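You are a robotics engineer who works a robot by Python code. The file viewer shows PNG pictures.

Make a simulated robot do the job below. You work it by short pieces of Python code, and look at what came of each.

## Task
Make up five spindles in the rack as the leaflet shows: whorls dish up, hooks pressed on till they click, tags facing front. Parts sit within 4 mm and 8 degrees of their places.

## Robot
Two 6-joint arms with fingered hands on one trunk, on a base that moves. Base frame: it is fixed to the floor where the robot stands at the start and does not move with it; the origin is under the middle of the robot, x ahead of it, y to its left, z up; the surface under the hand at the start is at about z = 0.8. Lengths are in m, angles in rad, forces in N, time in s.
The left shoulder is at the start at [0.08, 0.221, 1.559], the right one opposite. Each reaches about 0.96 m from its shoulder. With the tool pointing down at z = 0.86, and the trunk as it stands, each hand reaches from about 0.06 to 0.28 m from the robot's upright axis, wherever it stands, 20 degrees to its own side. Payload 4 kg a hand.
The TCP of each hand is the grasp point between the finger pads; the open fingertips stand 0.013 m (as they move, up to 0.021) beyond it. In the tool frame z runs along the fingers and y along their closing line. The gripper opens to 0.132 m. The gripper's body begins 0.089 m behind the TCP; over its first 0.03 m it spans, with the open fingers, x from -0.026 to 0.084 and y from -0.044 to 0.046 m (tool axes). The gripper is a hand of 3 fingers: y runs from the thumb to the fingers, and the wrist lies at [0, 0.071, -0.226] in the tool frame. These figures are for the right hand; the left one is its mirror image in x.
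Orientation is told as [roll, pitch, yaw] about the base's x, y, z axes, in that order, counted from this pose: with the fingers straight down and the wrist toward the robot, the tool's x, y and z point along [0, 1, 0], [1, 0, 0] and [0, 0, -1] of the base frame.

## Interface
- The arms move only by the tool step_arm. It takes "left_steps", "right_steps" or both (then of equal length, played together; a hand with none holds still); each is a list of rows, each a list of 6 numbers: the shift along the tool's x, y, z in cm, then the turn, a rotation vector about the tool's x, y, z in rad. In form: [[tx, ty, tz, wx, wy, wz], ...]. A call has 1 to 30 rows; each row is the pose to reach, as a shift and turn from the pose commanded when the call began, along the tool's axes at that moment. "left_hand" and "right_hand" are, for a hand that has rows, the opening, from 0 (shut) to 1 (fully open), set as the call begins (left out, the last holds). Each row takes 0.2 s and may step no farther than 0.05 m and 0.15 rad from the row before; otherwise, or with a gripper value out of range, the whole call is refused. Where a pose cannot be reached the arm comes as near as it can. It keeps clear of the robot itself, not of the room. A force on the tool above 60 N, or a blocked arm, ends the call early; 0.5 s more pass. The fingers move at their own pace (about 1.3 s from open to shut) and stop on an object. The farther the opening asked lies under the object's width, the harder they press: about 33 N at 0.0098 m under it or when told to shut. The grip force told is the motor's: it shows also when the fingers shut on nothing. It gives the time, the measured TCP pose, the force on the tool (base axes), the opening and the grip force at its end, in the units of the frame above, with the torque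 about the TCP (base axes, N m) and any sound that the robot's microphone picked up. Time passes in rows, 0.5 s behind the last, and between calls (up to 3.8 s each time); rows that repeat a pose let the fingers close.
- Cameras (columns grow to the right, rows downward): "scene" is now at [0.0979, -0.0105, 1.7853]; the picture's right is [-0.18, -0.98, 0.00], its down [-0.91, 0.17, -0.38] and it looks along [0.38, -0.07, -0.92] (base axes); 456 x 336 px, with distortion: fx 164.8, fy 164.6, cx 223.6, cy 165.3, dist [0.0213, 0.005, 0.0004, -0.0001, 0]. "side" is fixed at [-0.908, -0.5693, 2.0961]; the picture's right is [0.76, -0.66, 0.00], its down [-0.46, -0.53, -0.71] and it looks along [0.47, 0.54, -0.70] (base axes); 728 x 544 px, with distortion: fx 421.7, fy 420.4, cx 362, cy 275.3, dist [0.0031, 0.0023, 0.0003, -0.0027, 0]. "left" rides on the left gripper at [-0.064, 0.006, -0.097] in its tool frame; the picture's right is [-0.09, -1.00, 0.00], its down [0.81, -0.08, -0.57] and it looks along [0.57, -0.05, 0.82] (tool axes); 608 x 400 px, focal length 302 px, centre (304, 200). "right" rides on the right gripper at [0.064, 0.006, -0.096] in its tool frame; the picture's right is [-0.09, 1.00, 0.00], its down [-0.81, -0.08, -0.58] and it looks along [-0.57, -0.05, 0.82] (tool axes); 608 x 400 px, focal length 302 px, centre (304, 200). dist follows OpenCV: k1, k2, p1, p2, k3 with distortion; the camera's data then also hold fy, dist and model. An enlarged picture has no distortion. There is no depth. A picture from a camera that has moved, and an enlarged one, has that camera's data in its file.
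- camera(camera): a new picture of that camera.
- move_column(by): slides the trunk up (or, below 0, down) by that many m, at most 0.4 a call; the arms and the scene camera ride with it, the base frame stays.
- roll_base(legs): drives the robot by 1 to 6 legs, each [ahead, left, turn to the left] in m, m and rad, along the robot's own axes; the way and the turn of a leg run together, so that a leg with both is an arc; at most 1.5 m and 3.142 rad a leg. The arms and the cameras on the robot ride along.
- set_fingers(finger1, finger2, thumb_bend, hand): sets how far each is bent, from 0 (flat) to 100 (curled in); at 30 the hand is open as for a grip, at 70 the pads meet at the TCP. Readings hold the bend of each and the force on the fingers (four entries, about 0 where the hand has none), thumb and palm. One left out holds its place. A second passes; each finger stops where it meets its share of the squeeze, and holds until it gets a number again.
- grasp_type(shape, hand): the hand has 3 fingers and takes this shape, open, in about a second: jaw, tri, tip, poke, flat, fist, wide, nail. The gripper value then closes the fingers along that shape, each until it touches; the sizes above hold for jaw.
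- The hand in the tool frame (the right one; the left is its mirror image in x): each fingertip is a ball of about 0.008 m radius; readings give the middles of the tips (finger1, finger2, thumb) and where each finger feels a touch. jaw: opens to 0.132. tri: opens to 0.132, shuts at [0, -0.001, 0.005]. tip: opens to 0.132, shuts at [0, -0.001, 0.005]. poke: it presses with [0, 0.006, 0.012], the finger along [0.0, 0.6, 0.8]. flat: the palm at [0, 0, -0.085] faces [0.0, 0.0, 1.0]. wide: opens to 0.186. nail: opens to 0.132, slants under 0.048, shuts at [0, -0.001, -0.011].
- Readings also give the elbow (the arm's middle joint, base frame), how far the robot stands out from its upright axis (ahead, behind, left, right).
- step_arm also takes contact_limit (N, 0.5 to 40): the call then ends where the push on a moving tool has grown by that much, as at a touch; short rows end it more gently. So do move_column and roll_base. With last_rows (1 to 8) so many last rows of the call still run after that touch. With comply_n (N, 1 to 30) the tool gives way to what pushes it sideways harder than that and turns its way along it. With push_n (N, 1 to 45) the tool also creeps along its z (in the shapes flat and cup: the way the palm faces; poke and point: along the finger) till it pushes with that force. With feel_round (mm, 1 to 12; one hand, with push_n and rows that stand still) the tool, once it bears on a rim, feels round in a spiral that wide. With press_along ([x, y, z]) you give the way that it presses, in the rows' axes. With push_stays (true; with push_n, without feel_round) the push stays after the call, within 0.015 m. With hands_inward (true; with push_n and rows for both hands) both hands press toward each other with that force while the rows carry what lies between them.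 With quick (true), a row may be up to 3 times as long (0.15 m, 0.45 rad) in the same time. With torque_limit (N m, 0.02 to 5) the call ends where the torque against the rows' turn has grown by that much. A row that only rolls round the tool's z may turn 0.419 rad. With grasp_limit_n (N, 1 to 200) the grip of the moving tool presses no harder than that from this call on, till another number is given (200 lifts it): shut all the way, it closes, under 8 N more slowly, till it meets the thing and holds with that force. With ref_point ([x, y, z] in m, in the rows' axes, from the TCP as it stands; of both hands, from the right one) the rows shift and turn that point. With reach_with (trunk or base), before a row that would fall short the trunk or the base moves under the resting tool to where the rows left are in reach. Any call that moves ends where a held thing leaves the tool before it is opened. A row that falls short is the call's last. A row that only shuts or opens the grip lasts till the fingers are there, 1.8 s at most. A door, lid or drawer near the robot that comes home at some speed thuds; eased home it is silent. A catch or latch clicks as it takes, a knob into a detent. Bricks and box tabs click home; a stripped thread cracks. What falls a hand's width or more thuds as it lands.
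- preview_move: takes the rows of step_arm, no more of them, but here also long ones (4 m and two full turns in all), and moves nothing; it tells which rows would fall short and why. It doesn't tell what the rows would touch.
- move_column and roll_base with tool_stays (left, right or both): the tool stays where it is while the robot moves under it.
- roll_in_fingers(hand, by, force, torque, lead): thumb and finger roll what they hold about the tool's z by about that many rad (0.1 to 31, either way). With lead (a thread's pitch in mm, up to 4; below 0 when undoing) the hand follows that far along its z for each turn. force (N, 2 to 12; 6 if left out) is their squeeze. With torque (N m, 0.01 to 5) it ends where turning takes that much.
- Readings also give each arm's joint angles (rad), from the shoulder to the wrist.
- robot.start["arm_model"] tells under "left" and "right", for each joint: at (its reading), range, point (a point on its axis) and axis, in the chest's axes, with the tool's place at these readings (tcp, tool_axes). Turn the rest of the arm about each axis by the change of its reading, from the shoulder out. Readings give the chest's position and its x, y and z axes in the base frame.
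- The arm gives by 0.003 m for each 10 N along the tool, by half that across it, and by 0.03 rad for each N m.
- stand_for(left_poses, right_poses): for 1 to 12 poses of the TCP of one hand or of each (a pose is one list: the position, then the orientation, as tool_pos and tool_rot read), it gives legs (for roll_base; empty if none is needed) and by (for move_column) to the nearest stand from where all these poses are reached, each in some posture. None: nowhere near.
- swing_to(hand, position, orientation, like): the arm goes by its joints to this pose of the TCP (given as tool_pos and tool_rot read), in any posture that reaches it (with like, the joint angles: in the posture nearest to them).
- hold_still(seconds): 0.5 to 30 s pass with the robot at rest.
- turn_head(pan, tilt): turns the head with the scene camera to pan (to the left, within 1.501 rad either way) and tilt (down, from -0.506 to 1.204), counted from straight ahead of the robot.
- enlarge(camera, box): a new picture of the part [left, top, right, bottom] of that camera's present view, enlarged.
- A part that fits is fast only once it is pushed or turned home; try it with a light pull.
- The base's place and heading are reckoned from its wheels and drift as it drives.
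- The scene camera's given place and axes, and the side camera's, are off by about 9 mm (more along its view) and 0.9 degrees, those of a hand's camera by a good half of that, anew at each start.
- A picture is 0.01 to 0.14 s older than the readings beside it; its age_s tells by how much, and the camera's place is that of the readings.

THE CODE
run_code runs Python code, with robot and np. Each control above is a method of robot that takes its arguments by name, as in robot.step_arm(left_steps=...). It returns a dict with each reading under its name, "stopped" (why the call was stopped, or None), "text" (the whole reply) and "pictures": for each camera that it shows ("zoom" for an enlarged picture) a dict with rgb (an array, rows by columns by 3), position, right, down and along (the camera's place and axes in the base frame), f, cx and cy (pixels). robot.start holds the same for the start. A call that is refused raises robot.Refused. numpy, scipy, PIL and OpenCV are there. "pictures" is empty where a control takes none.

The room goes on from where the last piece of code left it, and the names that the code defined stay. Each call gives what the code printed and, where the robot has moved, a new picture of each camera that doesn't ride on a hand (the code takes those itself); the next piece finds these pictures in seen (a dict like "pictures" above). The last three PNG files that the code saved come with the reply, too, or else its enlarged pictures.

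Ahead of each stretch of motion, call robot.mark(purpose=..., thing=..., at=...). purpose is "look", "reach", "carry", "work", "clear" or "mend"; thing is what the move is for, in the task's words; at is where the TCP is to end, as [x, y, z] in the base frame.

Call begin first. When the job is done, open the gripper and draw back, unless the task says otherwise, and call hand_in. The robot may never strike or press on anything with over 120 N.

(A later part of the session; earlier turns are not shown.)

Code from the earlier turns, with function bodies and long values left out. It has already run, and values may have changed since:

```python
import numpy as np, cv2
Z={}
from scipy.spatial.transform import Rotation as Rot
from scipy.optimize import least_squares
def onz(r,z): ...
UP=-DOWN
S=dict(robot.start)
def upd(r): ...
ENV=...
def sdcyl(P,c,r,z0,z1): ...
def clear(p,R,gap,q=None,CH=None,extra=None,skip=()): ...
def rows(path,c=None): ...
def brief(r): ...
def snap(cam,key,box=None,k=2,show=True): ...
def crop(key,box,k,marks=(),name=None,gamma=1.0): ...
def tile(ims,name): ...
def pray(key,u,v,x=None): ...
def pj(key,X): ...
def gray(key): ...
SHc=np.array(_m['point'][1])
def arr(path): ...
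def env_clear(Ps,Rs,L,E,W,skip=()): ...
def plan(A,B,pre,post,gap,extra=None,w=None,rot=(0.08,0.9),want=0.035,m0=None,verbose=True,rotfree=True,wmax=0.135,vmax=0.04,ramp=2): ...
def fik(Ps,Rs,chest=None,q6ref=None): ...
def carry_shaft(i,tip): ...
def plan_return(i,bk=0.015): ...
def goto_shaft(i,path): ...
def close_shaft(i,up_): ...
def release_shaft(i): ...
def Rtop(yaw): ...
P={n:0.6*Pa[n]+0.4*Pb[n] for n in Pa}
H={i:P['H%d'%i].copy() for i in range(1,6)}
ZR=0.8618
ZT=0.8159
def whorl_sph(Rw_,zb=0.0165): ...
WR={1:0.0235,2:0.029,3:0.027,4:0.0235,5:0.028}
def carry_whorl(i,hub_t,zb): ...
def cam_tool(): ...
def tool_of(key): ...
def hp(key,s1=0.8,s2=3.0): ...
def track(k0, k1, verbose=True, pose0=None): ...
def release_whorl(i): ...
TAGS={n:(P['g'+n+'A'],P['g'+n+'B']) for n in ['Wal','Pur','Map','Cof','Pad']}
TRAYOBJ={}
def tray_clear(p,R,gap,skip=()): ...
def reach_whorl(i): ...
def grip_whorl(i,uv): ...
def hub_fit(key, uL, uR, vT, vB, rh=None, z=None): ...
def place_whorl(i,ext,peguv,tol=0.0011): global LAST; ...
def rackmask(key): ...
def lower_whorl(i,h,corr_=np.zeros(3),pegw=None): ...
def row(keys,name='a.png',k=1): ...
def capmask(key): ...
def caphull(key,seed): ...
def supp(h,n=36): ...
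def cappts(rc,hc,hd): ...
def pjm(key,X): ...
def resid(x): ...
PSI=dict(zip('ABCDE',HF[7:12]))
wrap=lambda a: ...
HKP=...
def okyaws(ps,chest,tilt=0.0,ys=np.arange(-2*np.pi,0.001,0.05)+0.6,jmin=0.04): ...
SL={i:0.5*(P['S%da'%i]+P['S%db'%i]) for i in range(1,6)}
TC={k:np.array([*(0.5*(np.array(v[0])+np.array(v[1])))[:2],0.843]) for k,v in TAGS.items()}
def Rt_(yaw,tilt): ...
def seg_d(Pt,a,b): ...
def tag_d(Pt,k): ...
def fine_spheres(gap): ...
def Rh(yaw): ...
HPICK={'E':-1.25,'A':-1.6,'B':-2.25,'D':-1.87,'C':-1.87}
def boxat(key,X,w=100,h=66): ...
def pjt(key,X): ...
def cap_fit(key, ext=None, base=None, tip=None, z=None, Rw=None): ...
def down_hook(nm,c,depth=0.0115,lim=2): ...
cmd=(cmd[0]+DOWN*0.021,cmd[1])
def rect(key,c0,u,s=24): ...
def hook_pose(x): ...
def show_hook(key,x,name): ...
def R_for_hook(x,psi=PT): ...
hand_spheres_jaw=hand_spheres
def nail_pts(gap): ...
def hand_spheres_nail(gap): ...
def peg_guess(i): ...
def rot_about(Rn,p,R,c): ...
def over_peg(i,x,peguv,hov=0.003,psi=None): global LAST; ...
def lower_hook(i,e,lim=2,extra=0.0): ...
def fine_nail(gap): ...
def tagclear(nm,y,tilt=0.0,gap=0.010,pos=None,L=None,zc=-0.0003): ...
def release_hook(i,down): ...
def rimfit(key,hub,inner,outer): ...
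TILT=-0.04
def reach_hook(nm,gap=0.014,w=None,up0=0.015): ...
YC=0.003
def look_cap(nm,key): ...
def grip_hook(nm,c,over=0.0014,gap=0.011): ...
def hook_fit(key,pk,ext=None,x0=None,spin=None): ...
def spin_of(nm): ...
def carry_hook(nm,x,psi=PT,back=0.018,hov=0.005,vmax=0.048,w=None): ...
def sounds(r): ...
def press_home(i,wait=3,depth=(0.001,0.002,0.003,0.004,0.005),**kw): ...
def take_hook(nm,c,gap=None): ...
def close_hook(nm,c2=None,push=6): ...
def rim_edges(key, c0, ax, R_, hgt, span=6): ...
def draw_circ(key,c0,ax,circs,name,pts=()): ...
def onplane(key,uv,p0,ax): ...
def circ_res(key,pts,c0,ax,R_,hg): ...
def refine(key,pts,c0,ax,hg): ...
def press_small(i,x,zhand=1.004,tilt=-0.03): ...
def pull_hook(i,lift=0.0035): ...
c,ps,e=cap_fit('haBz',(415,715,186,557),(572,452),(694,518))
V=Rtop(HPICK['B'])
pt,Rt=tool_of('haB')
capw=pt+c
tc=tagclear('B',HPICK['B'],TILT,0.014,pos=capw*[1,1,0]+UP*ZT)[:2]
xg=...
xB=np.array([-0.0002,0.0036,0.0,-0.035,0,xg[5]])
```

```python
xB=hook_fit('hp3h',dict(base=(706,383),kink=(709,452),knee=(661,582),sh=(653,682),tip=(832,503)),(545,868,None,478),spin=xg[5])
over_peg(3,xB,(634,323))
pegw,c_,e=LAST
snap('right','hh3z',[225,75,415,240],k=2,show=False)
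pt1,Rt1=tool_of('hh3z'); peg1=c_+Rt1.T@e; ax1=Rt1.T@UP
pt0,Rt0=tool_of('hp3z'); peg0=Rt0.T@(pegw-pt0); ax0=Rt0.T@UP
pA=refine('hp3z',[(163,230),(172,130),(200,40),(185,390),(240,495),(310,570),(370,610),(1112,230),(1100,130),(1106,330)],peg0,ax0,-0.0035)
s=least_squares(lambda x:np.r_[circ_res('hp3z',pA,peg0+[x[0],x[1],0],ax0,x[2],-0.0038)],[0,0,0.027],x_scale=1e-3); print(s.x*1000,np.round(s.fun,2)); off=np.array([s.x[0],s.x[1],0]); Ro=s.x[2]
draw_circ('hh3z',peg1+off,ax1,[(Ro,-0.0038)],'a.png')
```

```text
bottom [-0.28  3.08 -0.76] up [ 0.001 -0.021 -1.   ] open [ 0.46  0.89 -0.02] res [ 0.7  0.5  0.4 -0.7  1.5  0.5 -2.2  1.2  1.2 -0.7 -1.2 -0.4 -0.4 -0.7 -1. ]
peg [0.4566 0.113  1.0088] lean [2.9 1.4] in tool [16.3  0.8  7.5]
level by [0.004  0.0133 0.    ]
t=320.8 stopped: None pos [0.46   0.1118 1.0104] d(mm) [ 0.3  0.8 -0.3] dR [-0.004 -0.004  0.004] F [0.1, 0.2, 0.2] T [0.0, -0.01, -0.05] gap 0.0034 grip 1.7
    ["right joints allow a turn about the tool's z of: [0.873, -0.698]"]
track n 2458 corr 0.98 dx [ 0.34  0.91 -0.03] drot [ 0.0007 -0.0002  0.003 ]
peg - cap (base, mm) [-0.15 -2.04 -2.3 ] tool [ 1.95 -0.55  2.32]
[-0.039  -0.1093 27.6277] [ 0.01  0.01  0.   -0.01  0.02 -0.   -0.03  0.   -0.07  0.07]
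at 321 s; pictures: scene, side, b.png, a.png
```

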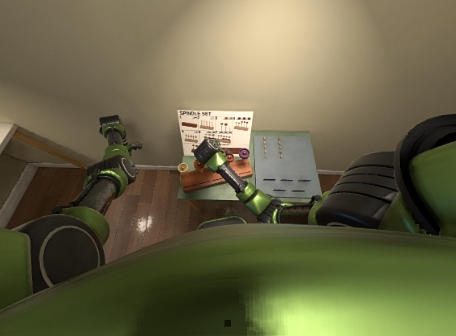

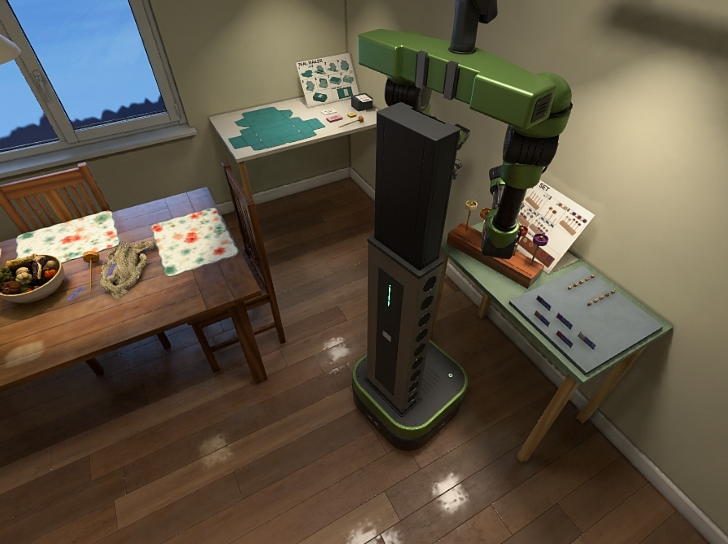

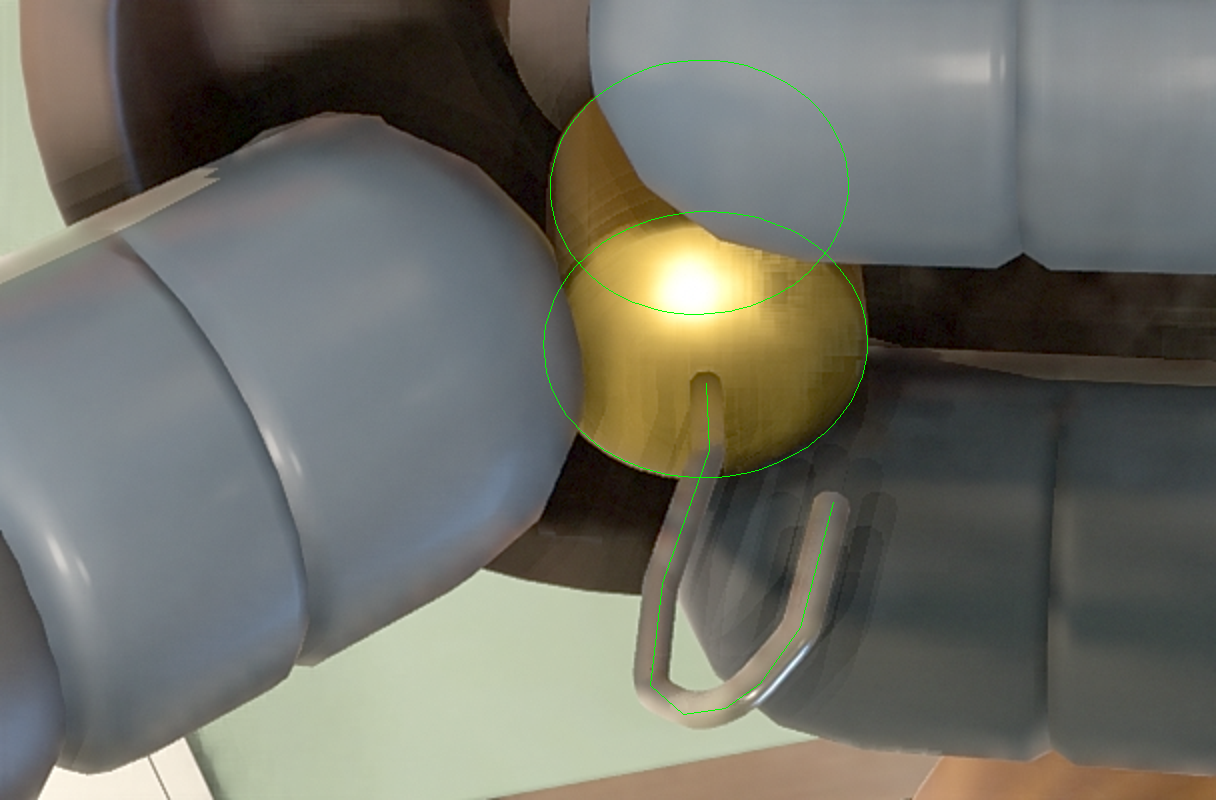

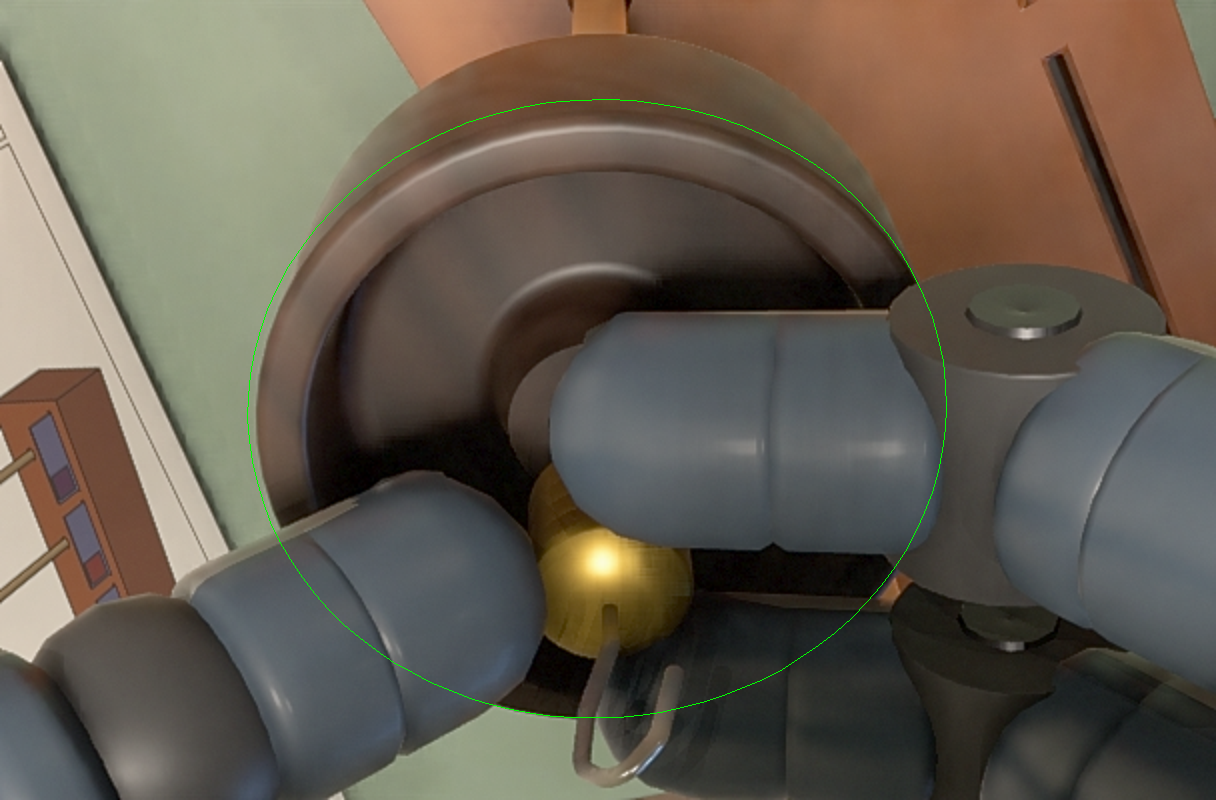

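```python
pB=refine('hh3z',[(257,415),(262,360),(265,480),(276,518),(535,711),(565,716),(893,578),(300,268),(893,238)][:7],peg1,ax1,-0.0035)
pC=refine('hh3h',[(20,60),(35,140),(62,215),(490,570),(560,586),(630,594)],peg1,ax1,-0.0035)
f=lambda p:np.r_[circ_res('hh3z',pB,p+off,ax1,Ro,-0.0038),circ_res('hh3h',pC,p+off,ax1,Ro,-0.0038)]
for zpr in (0.0016,0.0026,0.0036):
    s=least_squares(lambda x:f(np.array([x[0],x[1],zpr])),[0,0.004],x_scale=1e-3); print(zpr,s.x*1000,np.round(s.fun,2))
s=least_squares(f,[0,0.004,0.002],x_scale=1e-3); print(s.x*1000,np.round(s.fun,2)); print('cap',c_*1000,'track',peg1*1000)
# inner edge of the rim on the camera's side, in both pictures
snap_=Z['hp3']; crop('hp3',(200,20,420,200),5,[],'a.png',gamma=0.7)
pI=refine('hh3z',[(612,171),(500,190),(420,235),(720,190),(800,240)],peg1,ax1,-0.003)
for p in (peg1,s.x): print(np.round(circ_res('hh3z',pI,p+off,ax1,0,-0.0028),2))
pJ=refine('hp3z',[(320,10),(262,90),(965,35),(1010,115)],peg0,ax0,-0.003); print(np.round(circ_res('hp3z',pJ,peg0+off,ax0,0,-0.0028),2))
```

```text
0.0016 [1.3882 3.0801] [ 0.   -0.09 -0.02 -0.09  0.02  0.04 -0.2   0.05 -0.02 -0.04  0.01 -0.01  0.03]
0.0026 [0.5936 2.8398] [ 0.09  0.05  0.01 -0.09 -0.    0.04  0.15  0.12  0.01 -0.04 -0.04 -0.03  0.03]
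0.0036 [-0.1991  2.5985] [ 0.18  0.19  0.04 -0.09 -0.02  0.03  0.5   0.18  0.04 -0.04 -0.08 -0.05  0.03]
[0.9762 2.9557 2.1183] [ 0.05 -0.02 -0.   -0.09  0.01  0.04 -0.02  0.08 -0.   -0.04 -0.02 -0.02  0.03]
cap [-0.2798  3.0842 -0.759 ] track [1.6683 2.5304 1.5651]
[22.95 22.87 22.53 23.68 23.52]
[23.39 23.46 23.19 23.95 23.62]
[23.55 23.58 23.25 23.09]
at 321 s; pictures: a.png
```

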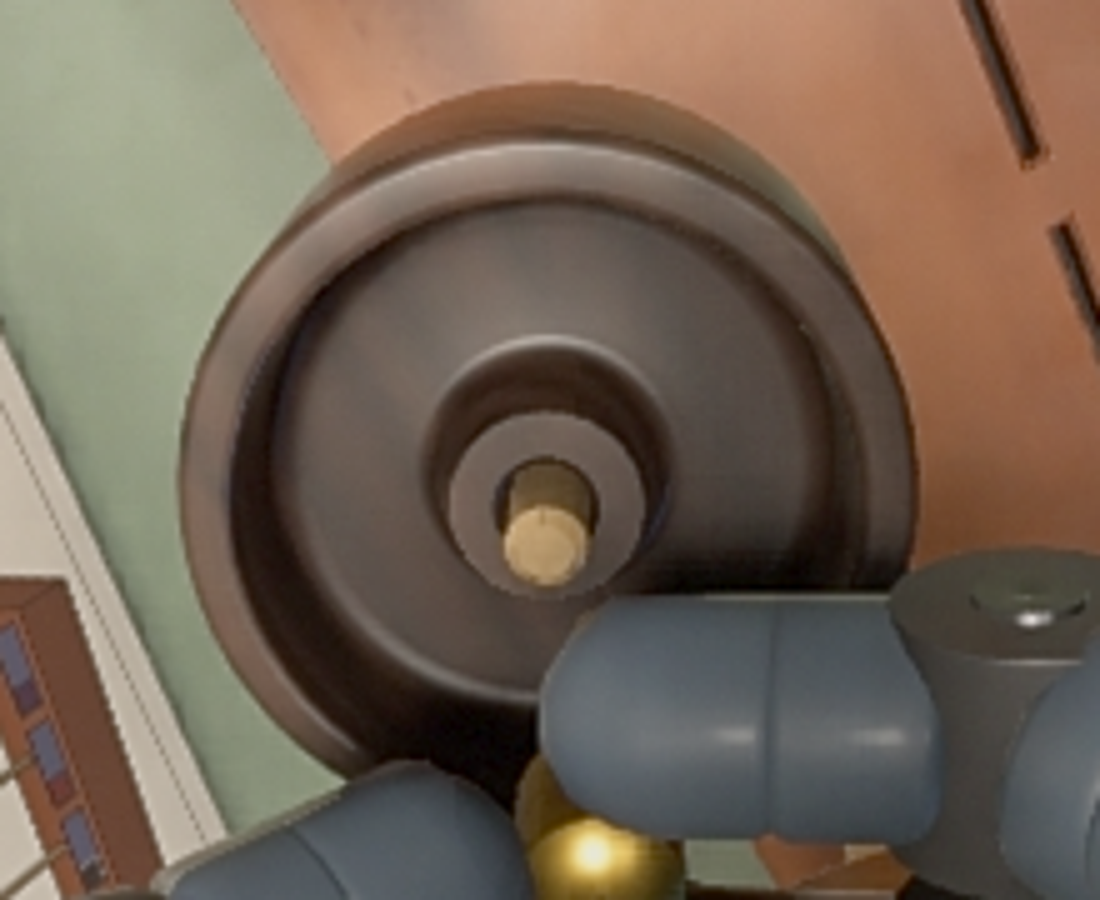

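```python
e2=cmd[1]@(s.x-c_+[0.0001,0,0]); print(e2)
r=lower_hook(3,e2)
p1,R1=track('hp3','hl3'); pin=R1.T@(pegw-p1); print('peg in tool',np.round(pin*1000,2))
show_hook('hl3h',xB,'a.png')
```

```text
[-0.0003 -0.0013 -0.0029]
t=323.1 stopped: stopped in row 8 (right hand): the force on the tool changed by as much as was asked; the commanded pose now lies on the row's line, as far along as the tool got pos [0.459  0.1097 0.9993] d(mm) [-0.7 -0.1 -1.5] dR [-0.003 -0.004  0.004] F [0.2, 0.4, 0.1] T [-0.01, 0.02, 0.01] gap 0.0034 grip 2.2
    ["right joints allow a turn about the tool's z of: [1.047, -0.698]", "stopped in row 8 (right hand): the force on the tool changed by as much as was asked; the commanded pose now lies on the row's line, as far along as the tool got"]
went 0.009841827371736445 top at 0.0028723484633329634 [1.4, 1.4, 0.0, 0.0, 1.3, 0.0] [[0.0071, 0.0081, -0.0098], [-0.0062, 0.0081, -0.0114], [-0.0006, -0.0025, -0.011]] []
track n 2248 corr 0.98 dx [-0.1   0.54  0.1 ] drot [0.0004 0.0001 0.0013]
peg in tool [-0.64  2.32 -8.11]
at 323 s; pictures: scene, side, a.png
```

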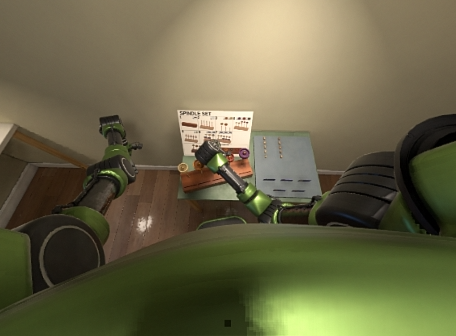

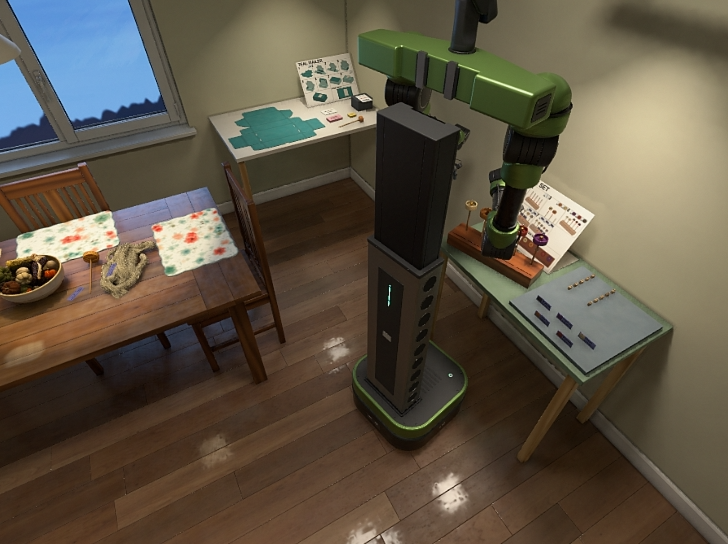

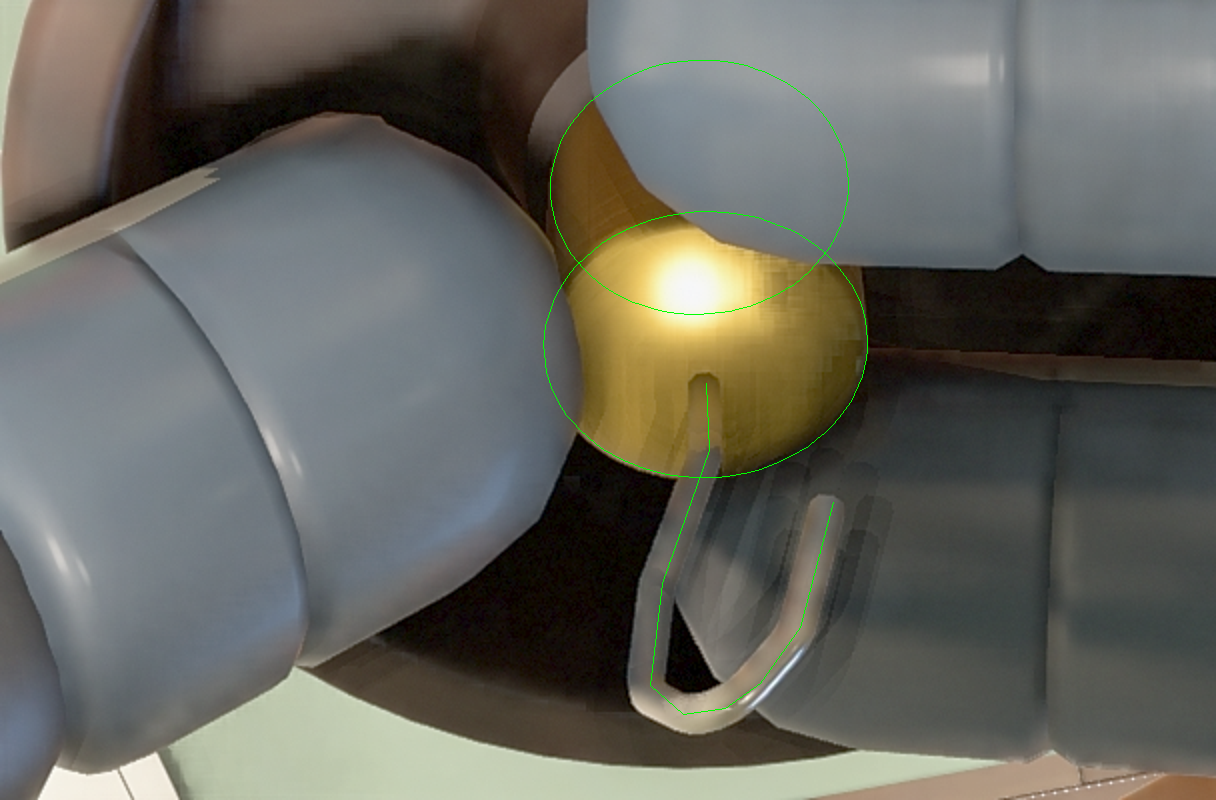

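```python
r=press_small(3,xB,zhand=1.0033,tilt=-0.02)
if sounds(r): pull_hook(3)
```

```text
t=324.1 stopped: None pos [0.4594 0.1098 1.0041] d(mm) [-0.5 -0.   0.8] dR [ 0.001 -0.001 -0.003] F [0.3, 0.0, -0.1] T [0.0, -0.02, -0.03] gap 0.0056 grip 0.1
    ["right joints allow a turn about the tool's z of: [0.873, -0.698]"]
[0.0, 0.0, 0.0, 0.0, 0.1, 0.1]
t=325.6 stopped: None pos [0.4593 0.11   1.0042] d(mm) [-0.6  0.2  0.9] dR [-0.002 -0.002 -0.004] F [0.5, 0.1, 0.7] T [-0.01, -0.02, 0.04] gap 0.0 grip 5.1
    ["right joints allow a turn about the tool's z of: [0.873, -0.698]"]
[2.1, 2.2, 0.0, 0.0, 2.7, 0.0] [[0.0053, 0.0072, -0.0102], [-0.0061, 0.0063, -0.0104], [-0.0011, 0.0001, -0.0105]]
t=327.0 stopped: None pos [0.4598 0.1108 0.9997] d(mm) [-0.1  1.   2. ] dR [-0.    -0.003 -0.004] F [0.6, -0.1, 6.2] T [0.02, 0.04, 0.02] gap 0.0 grip 4.8
    ["right joints allow a turn about the tool's z of: [1.047, -0.698]", 'heard: snap']
went 0.005600000000000049 [3.9, 4.4, 0.0, 0.0, 5.0, 0.1] [[0.0058, 0.0061, -0.0098], [-0.0062, 0.0063, -0.0107], [-0.0007, -0.0017, -0.0108]] ['heard: snap']
t=328.2 stopped: None pos [0.4597 0.1102 1.0029] d(mm) [-0.2  0.4 -0.7] dR [-0.002 -0.002 -0.004] F [-0.4, 0.1, -0.4] T [0.01, 0.0, -0.03] gap 0.0 grip 3.1
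    ["right joints allow a turn about the tool's z of: [0.873, -0.698]"]
[2.3, 2.6, 0.0, 0.1, 1.9, 0.0] [[0.0049, 0.0058, -0.0086], [-0.0054, 0.0065, -0.0094], [-0.0001, -0.0004, -0.0099]] rose 0.0031999999999998696
at 328 s; pictures: scene, side, a.png, b.png
```

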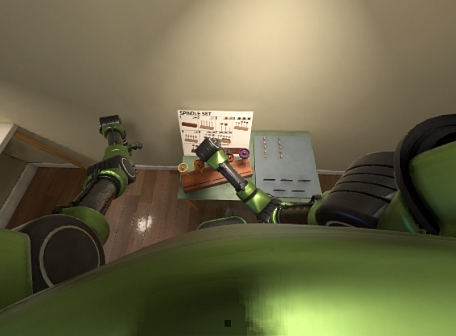

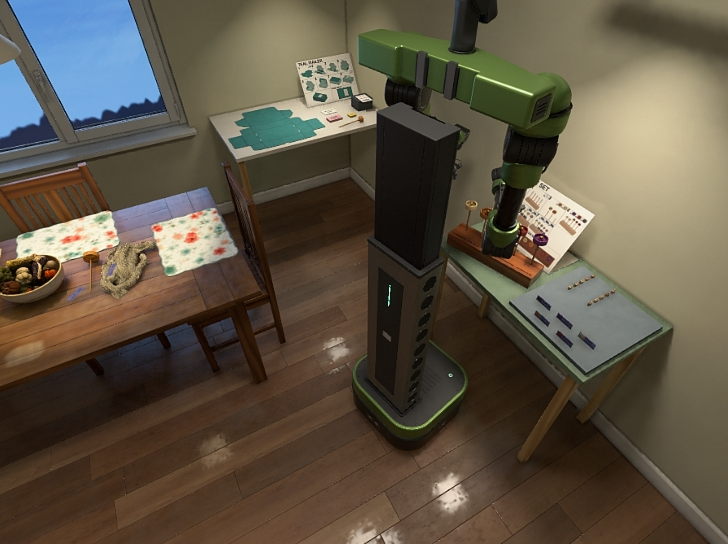

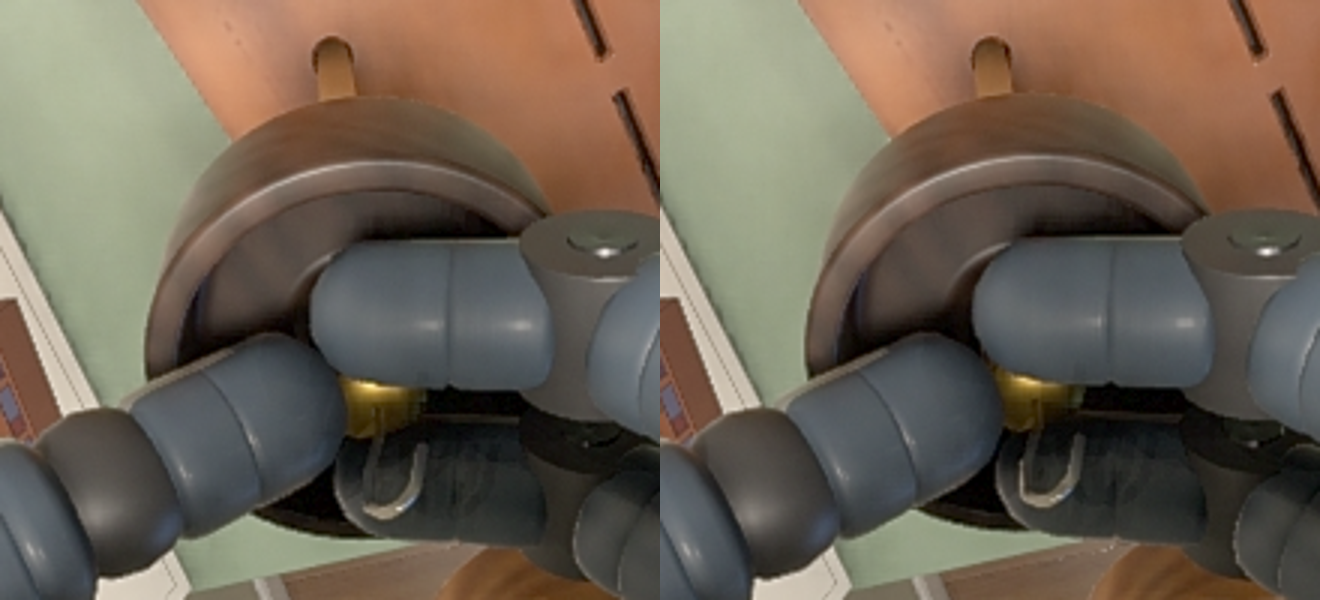

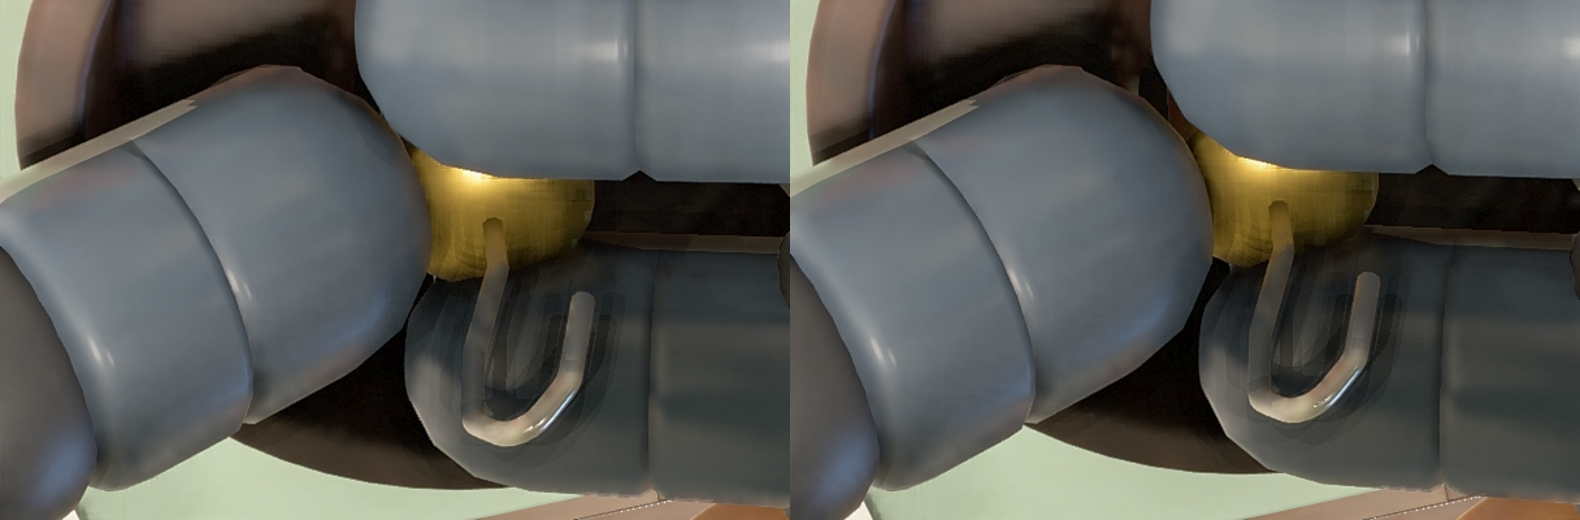

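```python
WR[3]=0.0276; WR[5]=0.0281; WR[4]=0.0236
def wdist(key,a,b,z,k=1,dirv=None):
    pa=onz(pray(key,a[0]/k,a[1]/k),z); pb=onz(pray(key,b[0]/k,b[1]/k),z); return abs((pb-pa)[:2]@dirv[:2])*1000
nw3=np.array([0.978,-0.208,0])
print('tag thickness',wdist('tgP2',(208,427),(227,474),0.843,1.4,nw3),wdist('tgP1',(1370-851,377),(1375-851,423),0.843,1.4,nw3))
cs=pj('hu3',SL[4]); print(cs, pj('hu3',SL[5]),pj('hu3',P['S4a']),pj('hu3',P['S3b']))
snap('right','sl4',[372,62,428,118],k=2,show=False); crop('sl4',(100,0,500,400),2.5,[],'a.png',gamma=0.7)
tile([crop('tgC1',(100,0,500,400),2,gamma=0.6),crop('tgC2',(0,0,608,400),2,gamma=0.6)],'b.png')
```

```text
tag thickness 1.3856586720995057 1.3512309574329704
[ 323.3749 -109.3902] [ 227.1103 -341.1673] [352.4191 -39.3874] [359.5759 -22.7347]
at 328 s; pictures: a.png
```

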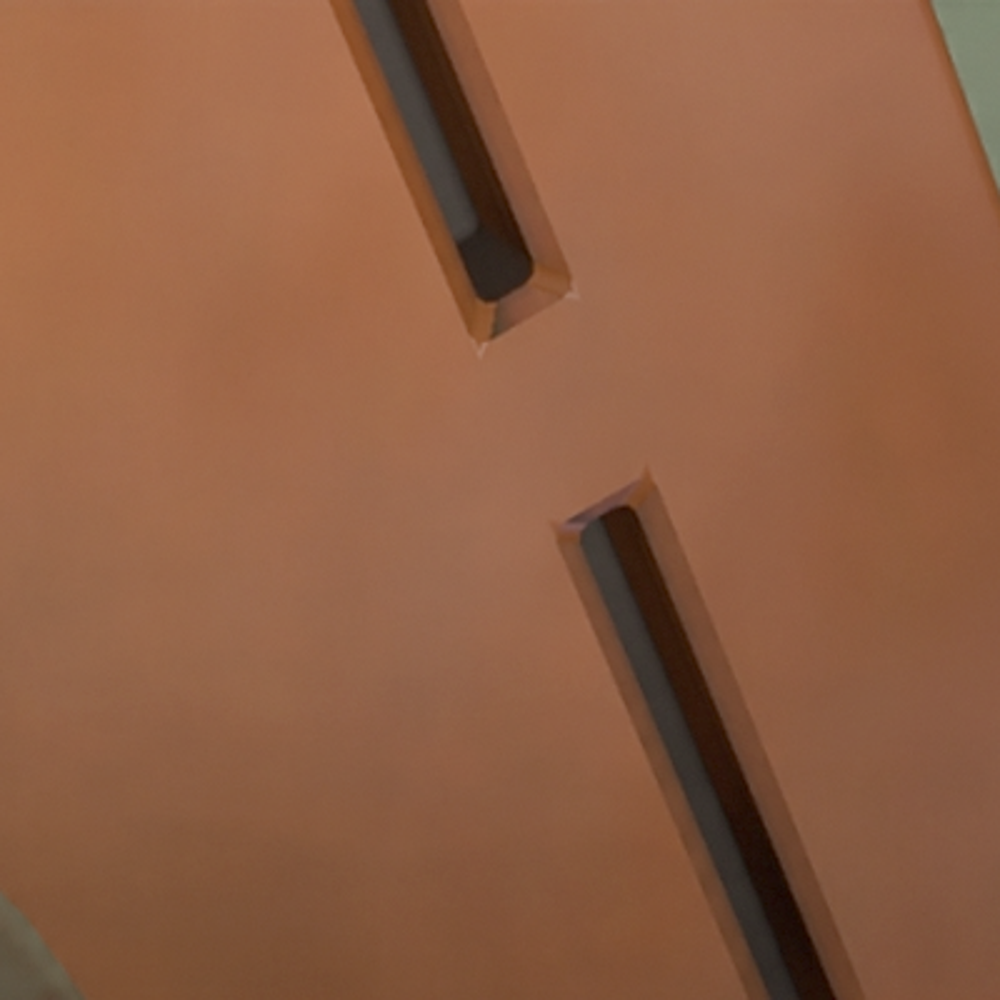

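```python
import inspect
r=release_hook(3,0.0018)
print(S['right_fingertips'],S['right_joint angles'])
def cl2(p,R,L):
    Pt=p+L[:,:3]@R.T; rad=L[:,3]; o={}
    for i in range(1,6):
        o['sh%d'%i]=float((sdcyl(Pt,H[i],0.005,0.86,1.033)-rad).min())
        o['wh%d'%i]=float((sdcyl(Pt,H[i],WR[i],0.983,1.006)-rad).min())
    o['rack']=float((Pt[:,2]-rad).min()-ZR)
    return o
for nm,fn,zt in (('nail',hand_spheres_nail,-0.0113),('jaw',hand_spheres_jaw,0.0045)):
  for i in (1,2,5):
    for tl in (-0.12,-0.17,-0.21,-0.25,-0.3):
        R=Rt_(0.07,tl); pin=SL[i]+UP*0.020; p=pin-R@np.array([0,-0.0005,zt])
        o=cl2(p,R,fn(0.012)); print(nm,i,tl,{k:round(v*1000,1) for k,v in o.items() if v<0.02})
```

```text
t=328.9 stopped: None pos [0.4597 0.1099 1.0019] d(mm) [-0.2  0.1  0.1] dR [-0.002 -0.002 -0.004] F [0.3, -0.2, -0.7] T [0.03, 0.01, 0.03] gap 0.0 grip 3.2
    ["right joints allow a turn about the tool's z of: [0.873, -0.698]"]
t=331.3 stopped: None pos [0.4591 0.1113 1.0417] d(mm) [-0.8  1.5 -0.1] dR [-0.002 -0.002 -0.004] F [-0.6, 0.3, 0.2] T [-0.02, -0.03, 0.01] gap 0.0127 grip 0.1
    ["right joints allow a turn about the tool's z of: [0.873, -0.698]"]
[[0.012, 0.014, -0.0111], [-0.0123, 0.0145, -0.0106], [0.0001, -0.016, -0.0127]] [-0.6, 0.026, 0.0, 1.902, -0.552, -1.513, -2.244]
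nail 1 -0.12 {'sh1': 0.2, 'wh1': -1.4, 'rack': 7.1}
nail 1 -0.17 {'sh1': 1.9, 'wh1': 3.7, 'rack': 6.5}
nail 1 -0.21 {'sh1': 3.3, 'wh1': 7.8, 'rack': 6.0}
nail 1 -0.25 {'sh1': 4.9, 'wh1': 11.9, 'rack': 5.5}
nail 1 -0.3 {'sh1': 7.0, 'wh1': 17.0, 'rack': 4.8}
nail 2 -0.12 {'sh2': 0.5, 'wh2': -5.7, 'rack': 7.3}
nail 2 -0.17 {'sh2': 2.1, 'wh2': -0.6, 'rack': 6.6}
nail 2 -0.21 {'sh2': 3.6, 'wh2': 3.5, 'rack': 6.1}
nail 2 -0.25 {'sh2': 5.2, 'wh2': 7.6, 'rack': 5.6}
nail 2 -0.3 {'sh2': 7.3, 'wh2': 12.7, 'rack': 5.0}
nail 5 -0.12 {'sh5': 0.4, 'wh5': -4.5, 'rack': 7.3}
nail 5 -0.17 {'sh5': 2.0, 'wh5': 0.6, 'rack': 6.6}
nail 5 -0.21 {'sh5': 3.5, 'wh5': 4.7, 'rack': 6.1}
nail 5 -0.25 {'sh5': 5.0, 'wh5': 8.8, 'rack': 5.6}
nail 5 -0.3 {'sh5': 7.1, 'wh5': 13.9, 'rack': 5.0}
jaw 1 -0.12 {'sh1': 8.1, 'wh1': 0.5, 'rack': 9.3}
jaw 1 -0.17 {'sh1': 10.3, 'wh1': 6.3, 'rack': 8.6}
jaw 1 -0.21 {'sh1': 12.2, 'wh1': 11.1, 'rack': 8.1}
jaw 1 -0.25 {'sh1': 14.2, 'wh1': 15.8, 'rack': 7.6}
jaw 1 -0.3 {'sh1': 16.7, 'wh1': 18.5, 'rack': 7.0}
jaw 2 -0.12 {'sh2': 8.3, 'wh2': -3.9, 'rack': 9.4}
jaw 2 -0.17 {'sh2': 10.6, 'wh2': 2.0, 'rack': 8.8}
jaw 2 -0.21 {'sh2': 12.5, 'wh2': 6.8, 'rack': 8.2}
jaw 2 -0.25 {'sh2': 14.4, 'wh2': 11.5, 'rack': 7.7}
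jaw 2 -0.3 {'sh2': 17.0, 'wh2': 15.9, 'rack': 7.1}
jaw 5 -0.12 {'sh5': 8.1, 'wh5': -2.6, 'rack': 9.4}
jaw 5 -0.17 {'sh5': 10.4, 'wh5': 3.3, 'rack': 8.8}
jaw 5 -0.21 {'sh5': 12.3, 'wh5': 8.0, 'rack': 8.2}
jaw 5 -0.25 {'sh5': 14.2, 'wh5': 12.7, 'rack': 7.7}
jaw 5 -0.3 {'sh5': 16.7, 'wh5': 16.6, 'rack': 7.1}
at 331 s; pictures: scene, side
```

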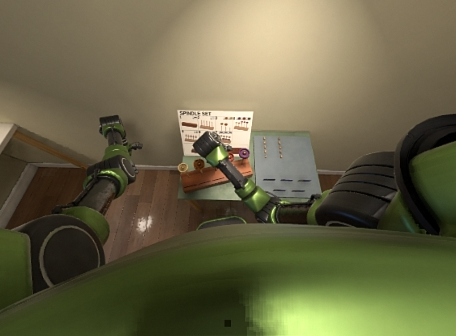

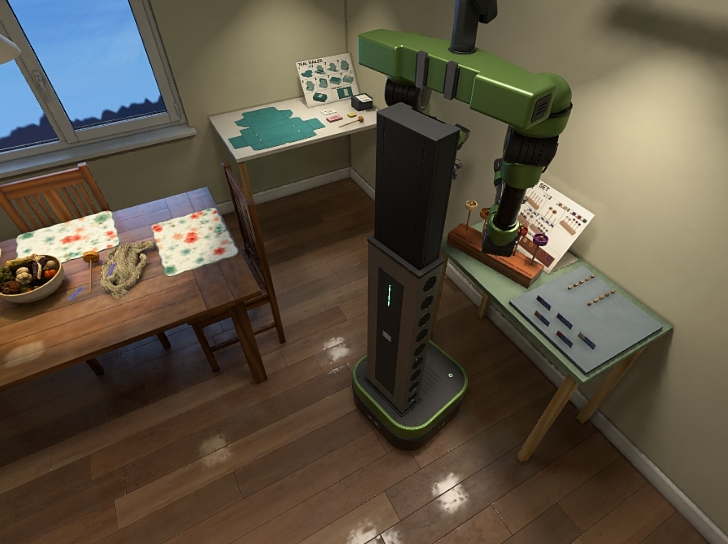

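```python
snap('right','h3done',box=boxat('sl4',H[3].tolist()[:2]+[1.02],200,132) if False else None,k=1.5)
for uv in [(480,300),(535,275),(480,350),(577,295)]:
    u,v=(uv[0]/2.5+100)*2,(uv[1]/2.5)*2
    print(uv,[np.round(onz(pray('sl4',u,v),z)*1000,1) for z in (ZR,ZR-0.0012)])
PIN=np.array([0,-0.0005,0.0045])
def tagpose(c,yaw,tl,zp): 
    R=Rt_(yaw,tl); return np.array([c[0],c[1],zp])-R@PIN,R
order=['Map','Cof','Wal','Pad','Pur']
for tl in (-0.18,-0.21,-0.25):
    for i,n in enumerate(order,1):
        a=tagpose(TC[n],-0.21,tl,0.835); b=tagpose(SL[i],0.07,tl,0.881)
        out=[]
        for p,R in (a,(a[0]+UP*0.06,a[1]),b,(b[0]+UP*0.03,b[1])):
            Q,E,W,eb,jm=fik(p[None],R[None]); sh=np.array(S['chest position'])+SHc
            out.append('D%.3f eb%.3f jm%.2f q5 %.2f q6 %.2f'%(np.linalg.norm(W[0]-sh),eb[0],jm[0],Q[0,5],Q[0,6]))
        print(tl,n,' | '.join(out))
```

```text
(480, 300) [array([395.3, 142.5, 861.8]), array([395.1, 142.9, 860.6])]
(535, 275) [array([392.9, 142.6, 861.8]), array([392.7, 143. , 860.6])]
(480, 350) [array([395.9, 144.4, 861.8]), array([395.7, 144.9, 860.6])]
(577, 295) [array([391.6, 144.2, 861.8]), array([391.4, 144.6, 860.6])]
-0.18 Map D0.640 eb0.237 jm0.29 q5 -1.72 q6 -0.69 | D0.596 eb0.222 jm0.11 q5 -1.90 q6 -0.75 | D0.657 eb0.140 jm0.24 q5 -1.77 q6 0.75 | D0.637 eb0.135 jm0.14 q5 -1.87 q6 0.78
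-0.18 Cof D0.560 eb0.090 jm0.19 q5 -1.81 q6 -0.43 | D0.509 eb0.078 jm0.02 q5 -1.98 q6 -0.47 | D0.620 eb0.121 jm0.13 q5 -1.87 q6 0.63 | D0.599 eb0.118 jm0.04 q5 -1.96 q6 0.66
-0.18 Wal D0.584 eb0.104 jm0.15 q5 -1.86 q6 -0.19 | D0.535 eb0.090 jm-0.03 q5 -2.04 q6 -0.21 | D0.592 eb0.109 jm0.06 q5 -1.94 q6 0.46 | D0.570 eb0.107 jm-0.03 q5 -2.03 q6 0.49
-0.18 Pad D0.592 eb0.171 jm0.26 q5 -1.74 q6 -0.72 | D0.544 eb0.160 jm0.09 q5 -1.91 q6 -0.78 | D0.574 eb0.099 jm0.02 q5 -1.99 q6 0.25 | D0.551 eb0.097 jm-0.07 q5 -2.08 q6 0.26
-0.18 Pur D0.604 eb0.164 jm0.20 q5 -1.81 q6 -0.48 | D0.556 eb0.151 jm0.02 q5 -1.99 q6 -0.52 | D0.568 eb0.098 jm0.00 q5 -2.00 q6 0.00 | D0.545 eb0.094 jm-0.09 q5 -2.09 q6 0.00
-0.21 Map D0.636 eb0.232 jm0.31 q5 -1.70 q6 -0.70 | D0.591 eb0.218 jm0.13 q5 -1.88 q6 -0.76 | D0.652 eb0.135 jm0.25 q5 -1.76 q6 0.76 | D0.633 eb0.130 jm0.16 q5 -1.85 q6 0.79
-0.21 Cof D0.556 eb0.086 jm0.22 q5 -1.78 q6 -0.43 | D0.504 eb0.074 jm0.05 q5 -1.95 q6 -0.47 | D0.615 eb0.117 jm0.15 q5 -1.85 q6 0.64 | D0.594 eb0.115 jm0.06 q5 -1.94 q6 0.67
-0.21 Wal D0.579 eb0.097 jm0.18 q5 -1.83 q6 -0.19 | D0.530 eb0.083 jm-0.00 q5 -2.01 q6 -0.21 | D0.587 eb0.106 jm0.09 q5 -1.92 q6 0.47 | D0.565 eb0.105 jm-0.00 q5 -2.01 q6 0.49
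-0.21 Pad D0.588 eb0.168 jm0.29 q5 -1.72 q6 -0.73 | D0.540 eb0.158 jm0.12 q5 -1.89 q6 -0.79 | D0.569 eb0.096 jm0.04 q5 -1.96 q6 0.25 | D0.546 eb0.094 jm-0.04 q5 -2.05 q6 0.26
-0.21 Pur D0.599 eb0.159 jm0.22 q5 -1.78 q6 -0.49 | D0.552 eb0.146 jm0.05 q5 -1.96 q6 -0.53 | D0.563 eb0.092 jm0.03 q5 -1.98 q6 0.00 | D0.540 eb0.089 jm-0.06 q5 -2.07 q6 0.00
-0.25 Map D0.631 eb0.226 jm0.34 q5 -1.67 q6 -0.71 | D0.586 eb0.213 jm0.16 q5 -1.85 q6 -0.77 | D0.647 eb0.129 jm0.27 q5 -1.74 q6 0.77 | D0.627 eb0.125 jm0.18 q5 -1.83 q6 0.80
-0.25 Cof D0.551 eb0.082 jm0.26 q5 -1.74 q6 -0.45 | D0.499 eb0.070 jm0.09 q5 -1.91 q6 -0.48 | D0.609 eb0.114 jm0.18 q5 -1.83 q6 0.65 | D0.588 eb0.112 jm0.09 q5 -1.92 q6 0.67
-0.25 Wal D0.574 eb0.088 jm0.21 q5 -1.79 q6 -0.19 | D0.524 eb0.075 jm0.04 q5 -1.97 q6 -0.21 | D0.580 eb0.104 jm0.12 q5 -1.89 q6 0.47 | D0.558 eb0.103 jm0.03 q5 -1.98 q6 0.49
-0.25 Pad D0.584 eb0.165 jm0.32 q5 -1.68 q6 -0.75 | D0.535 eb0.156 jm0.15 q5 -1.86 q6 -0.80 | D0.563 eb0.091 jm0.08 q5 -1.93 q6 0.26 | D0.540 eb0.090 jm-0.01 q5 -2.01 q6 0.27
-0.25 Pur D0.594 eb0.152 jm0.26 q5 -1.75 q6 -0.50 | D0.546 eb0.140 jm0.08 q5 -1.93 q6 -0.54 | D0.556 eb0.085 jm0.07 q5 -1.94 q6 0.00 | D0.533 eb0.082 jm-0.02 q5 -2.03 q6 0.00
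at 331 s; pictures: h3done.png
```

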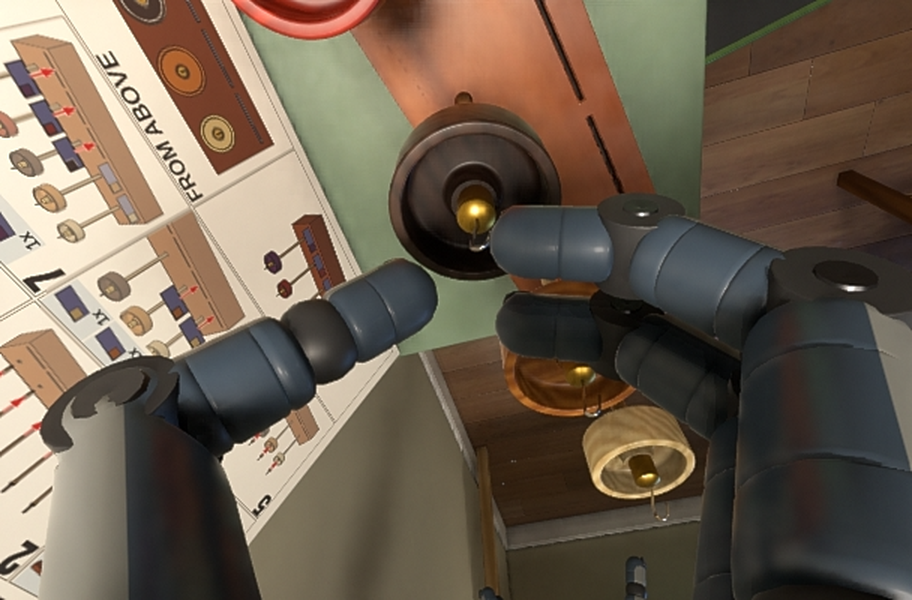

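```python
hand_spheres=hand_spheres_jaw
print({k:round(v,3) for k,v in clear(cmd[0]+UP*0.026,cmd[1],0.132).items() if v<0.06})
print({k:round(v,3) for k,v in clear(cmd[0]+UP*0.018,cmd[1],0.066).items() if v<0.06})
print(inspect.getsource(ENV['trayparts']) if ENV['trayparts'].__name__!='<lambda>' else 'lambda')
for n in order:
    p,R=tagpose(TC[n],-0.21,-0.09,0.835)
    print(n,tray_clear(p,R,0.016,skip=('tag'+n,)),{k:round(v,3) for k,v in clear(p,R,0.016).items() if v<0.06})
    ch=np.array(S['chest position'])+UP*0.026
    for dz in (0,0.02,0.04):
        Q,E,W,eb,jm=fik((p+UP*dz)[None],R[None],chest=ch); print('   ',dz,np.round(jm,2),np.round(eb,3),end='')
    print()
```

```text
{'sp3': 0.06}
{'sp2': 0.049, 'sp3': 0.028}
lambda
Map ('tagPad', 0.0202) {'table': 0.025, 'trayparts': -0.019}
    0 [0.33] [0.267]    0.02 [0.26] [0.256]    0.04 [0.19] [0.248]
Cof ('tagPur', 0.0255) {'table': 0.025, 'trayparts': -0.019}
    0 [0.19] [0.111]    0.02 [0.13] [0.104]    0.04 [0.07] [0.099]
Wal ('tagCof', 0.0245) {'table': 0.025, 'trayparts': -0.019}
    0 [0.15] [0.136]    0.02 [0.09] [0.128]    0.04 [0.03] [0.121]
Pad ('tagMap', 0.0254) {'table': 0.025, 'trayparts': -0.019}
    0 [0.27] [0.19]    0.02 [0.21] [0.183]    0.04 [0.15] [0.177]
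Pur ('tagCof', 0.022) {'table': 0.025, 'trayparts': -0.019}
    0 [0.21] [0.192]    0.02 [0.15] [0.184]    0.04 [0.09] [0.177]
at 331 s; pictures: none, as the robot has not moved
```

```python
TPK=-0.085
gM=tagpose(TC['Map'],-0.21,TPK,0.835)
robot.mark(purpose='reach',thing='maple tag',at=list(map(float,gM[0])))
z0=S['chest position'][2]
r=upd(robot.move_column(by=0.026)); cmd=(cmd[0]+UP*0.026,cmd[1]); brief(r); print(S['chest position'],S['trunk travel left (down, up)'])
r=upd(robot.grasp_type(shape='jaw',hand='right')); brief(r)
A=cmd; B=(gM[0]+UP*0.028,gM[1])
w=Rot.from_matrix(A[1].T@B[1]).as_rotvec(); print('w',w)
```

```text
t=332.4 stopped: None pos [0.4593 0.1099 1.0668] d(mm) [-0.6  0.1 -1. ] dR [ 0.001 -0.    -0.003] F [0.1, 0.0, 0.2] T [-0.01, 0.04, 0.01] gap 0.0127 grip 0.1
[0.0054, 0.1409, 1.5842] [-0.838, 0.002]
t=333.3 stopped: None pos [0.4595 0.1102 1.0672] d(mm) [-0.4  0.4 -0.6] dR [-0.001 -0.004 -0.002] F [-0.5, 0.3, 0.4] T [-0.06, -0.01, 0.01] gap 0.1303 grip 0.1
w [-0.0081 -0.156   2.9693]
at 333 s; pictures: scene, side
```

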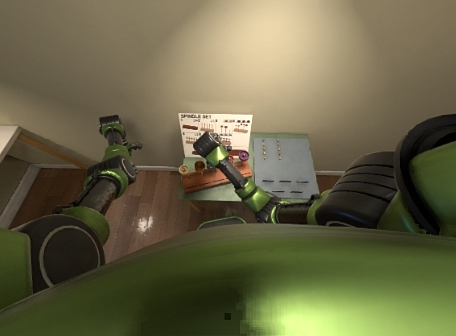

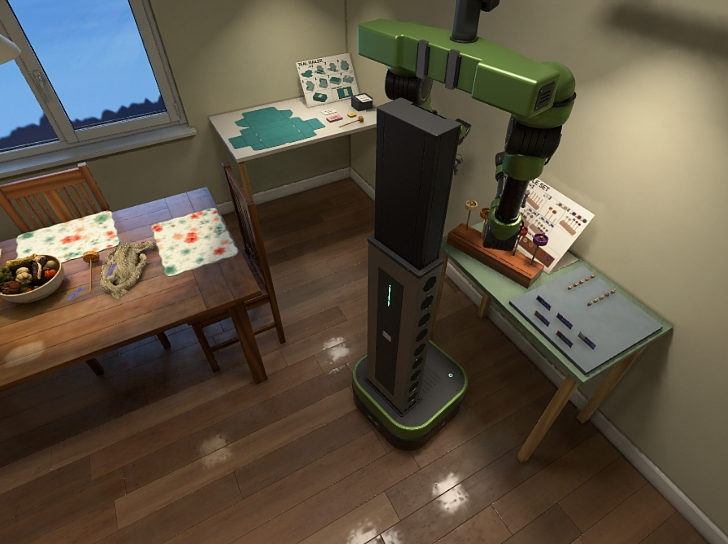

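```python
path=plan(A,B,[],[B[0]+UP*0.06],0.03,w=w,rot=(0.02,0.92),want=0.035,vmax=0.04,wmax=0.14)
Ps,Rs=arr(path); print(np.round(Ps[::2],3))
print(robot.preview_move(right_steps=rows(path))['text'])
# clearance with the wider, still closing hand over the first rows
for k in range(7):
    g=max(0.016,0.132-0.02*k); print(k,{kk:round(v,3) for kk,v in clear(*path[k],g).items() if v<0.06})
```

```text
rows 25 elbow 0.060 jm 0.12 dq 0.10 qend [ 0.88  0.2  -0.    1.1  -0.37 -1.79 -0.66] {'trayparts': 0.031, 'sp3': 0.055, 'sp4': 0.034, 'sp5': 0.035}
[[ 0.456  0.102  1.071]
 [ 0.435  0.046  1.081]
 [ 0.416 -0.011  1.072]
 [ 0.402 -0.062  1.055]
 [ 0.389 -0.109  1.035]
 [ 0.378 -0.154  1.014]
 [ 0.366 -0.197  0.993]
 [ 0.355 -0.239  0.972]
 [ 0.343 -0.279  0.952]
 [ 0.332 -0.319  0.933]
 [ 0.32  -0.357  0.914]
 [ 0.309 -0.392  0.891]
 [ 0.304 -0.404  0.868]]
every row is in reach
right fingertips at the last pose, as now bent (base frame): [[0.376, -0.407, 0.867], [0.371, -0.431, 0.867], [0.234, -0.389, 0.856]]
0 {}
1 {'sp3': 0.058, 'sp4': 0.05}
2 {'sp4': 0.036}
3 {'sp4': 0.042, 'sp5': 0.042}
4 {'sp4': 0.052, 'sp5': 0.031}
5 {'sp4': 0.057, 'sp5': 0.034}
6 {'sp5': 0.046}
at 333 s; pictures: scene, side
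```

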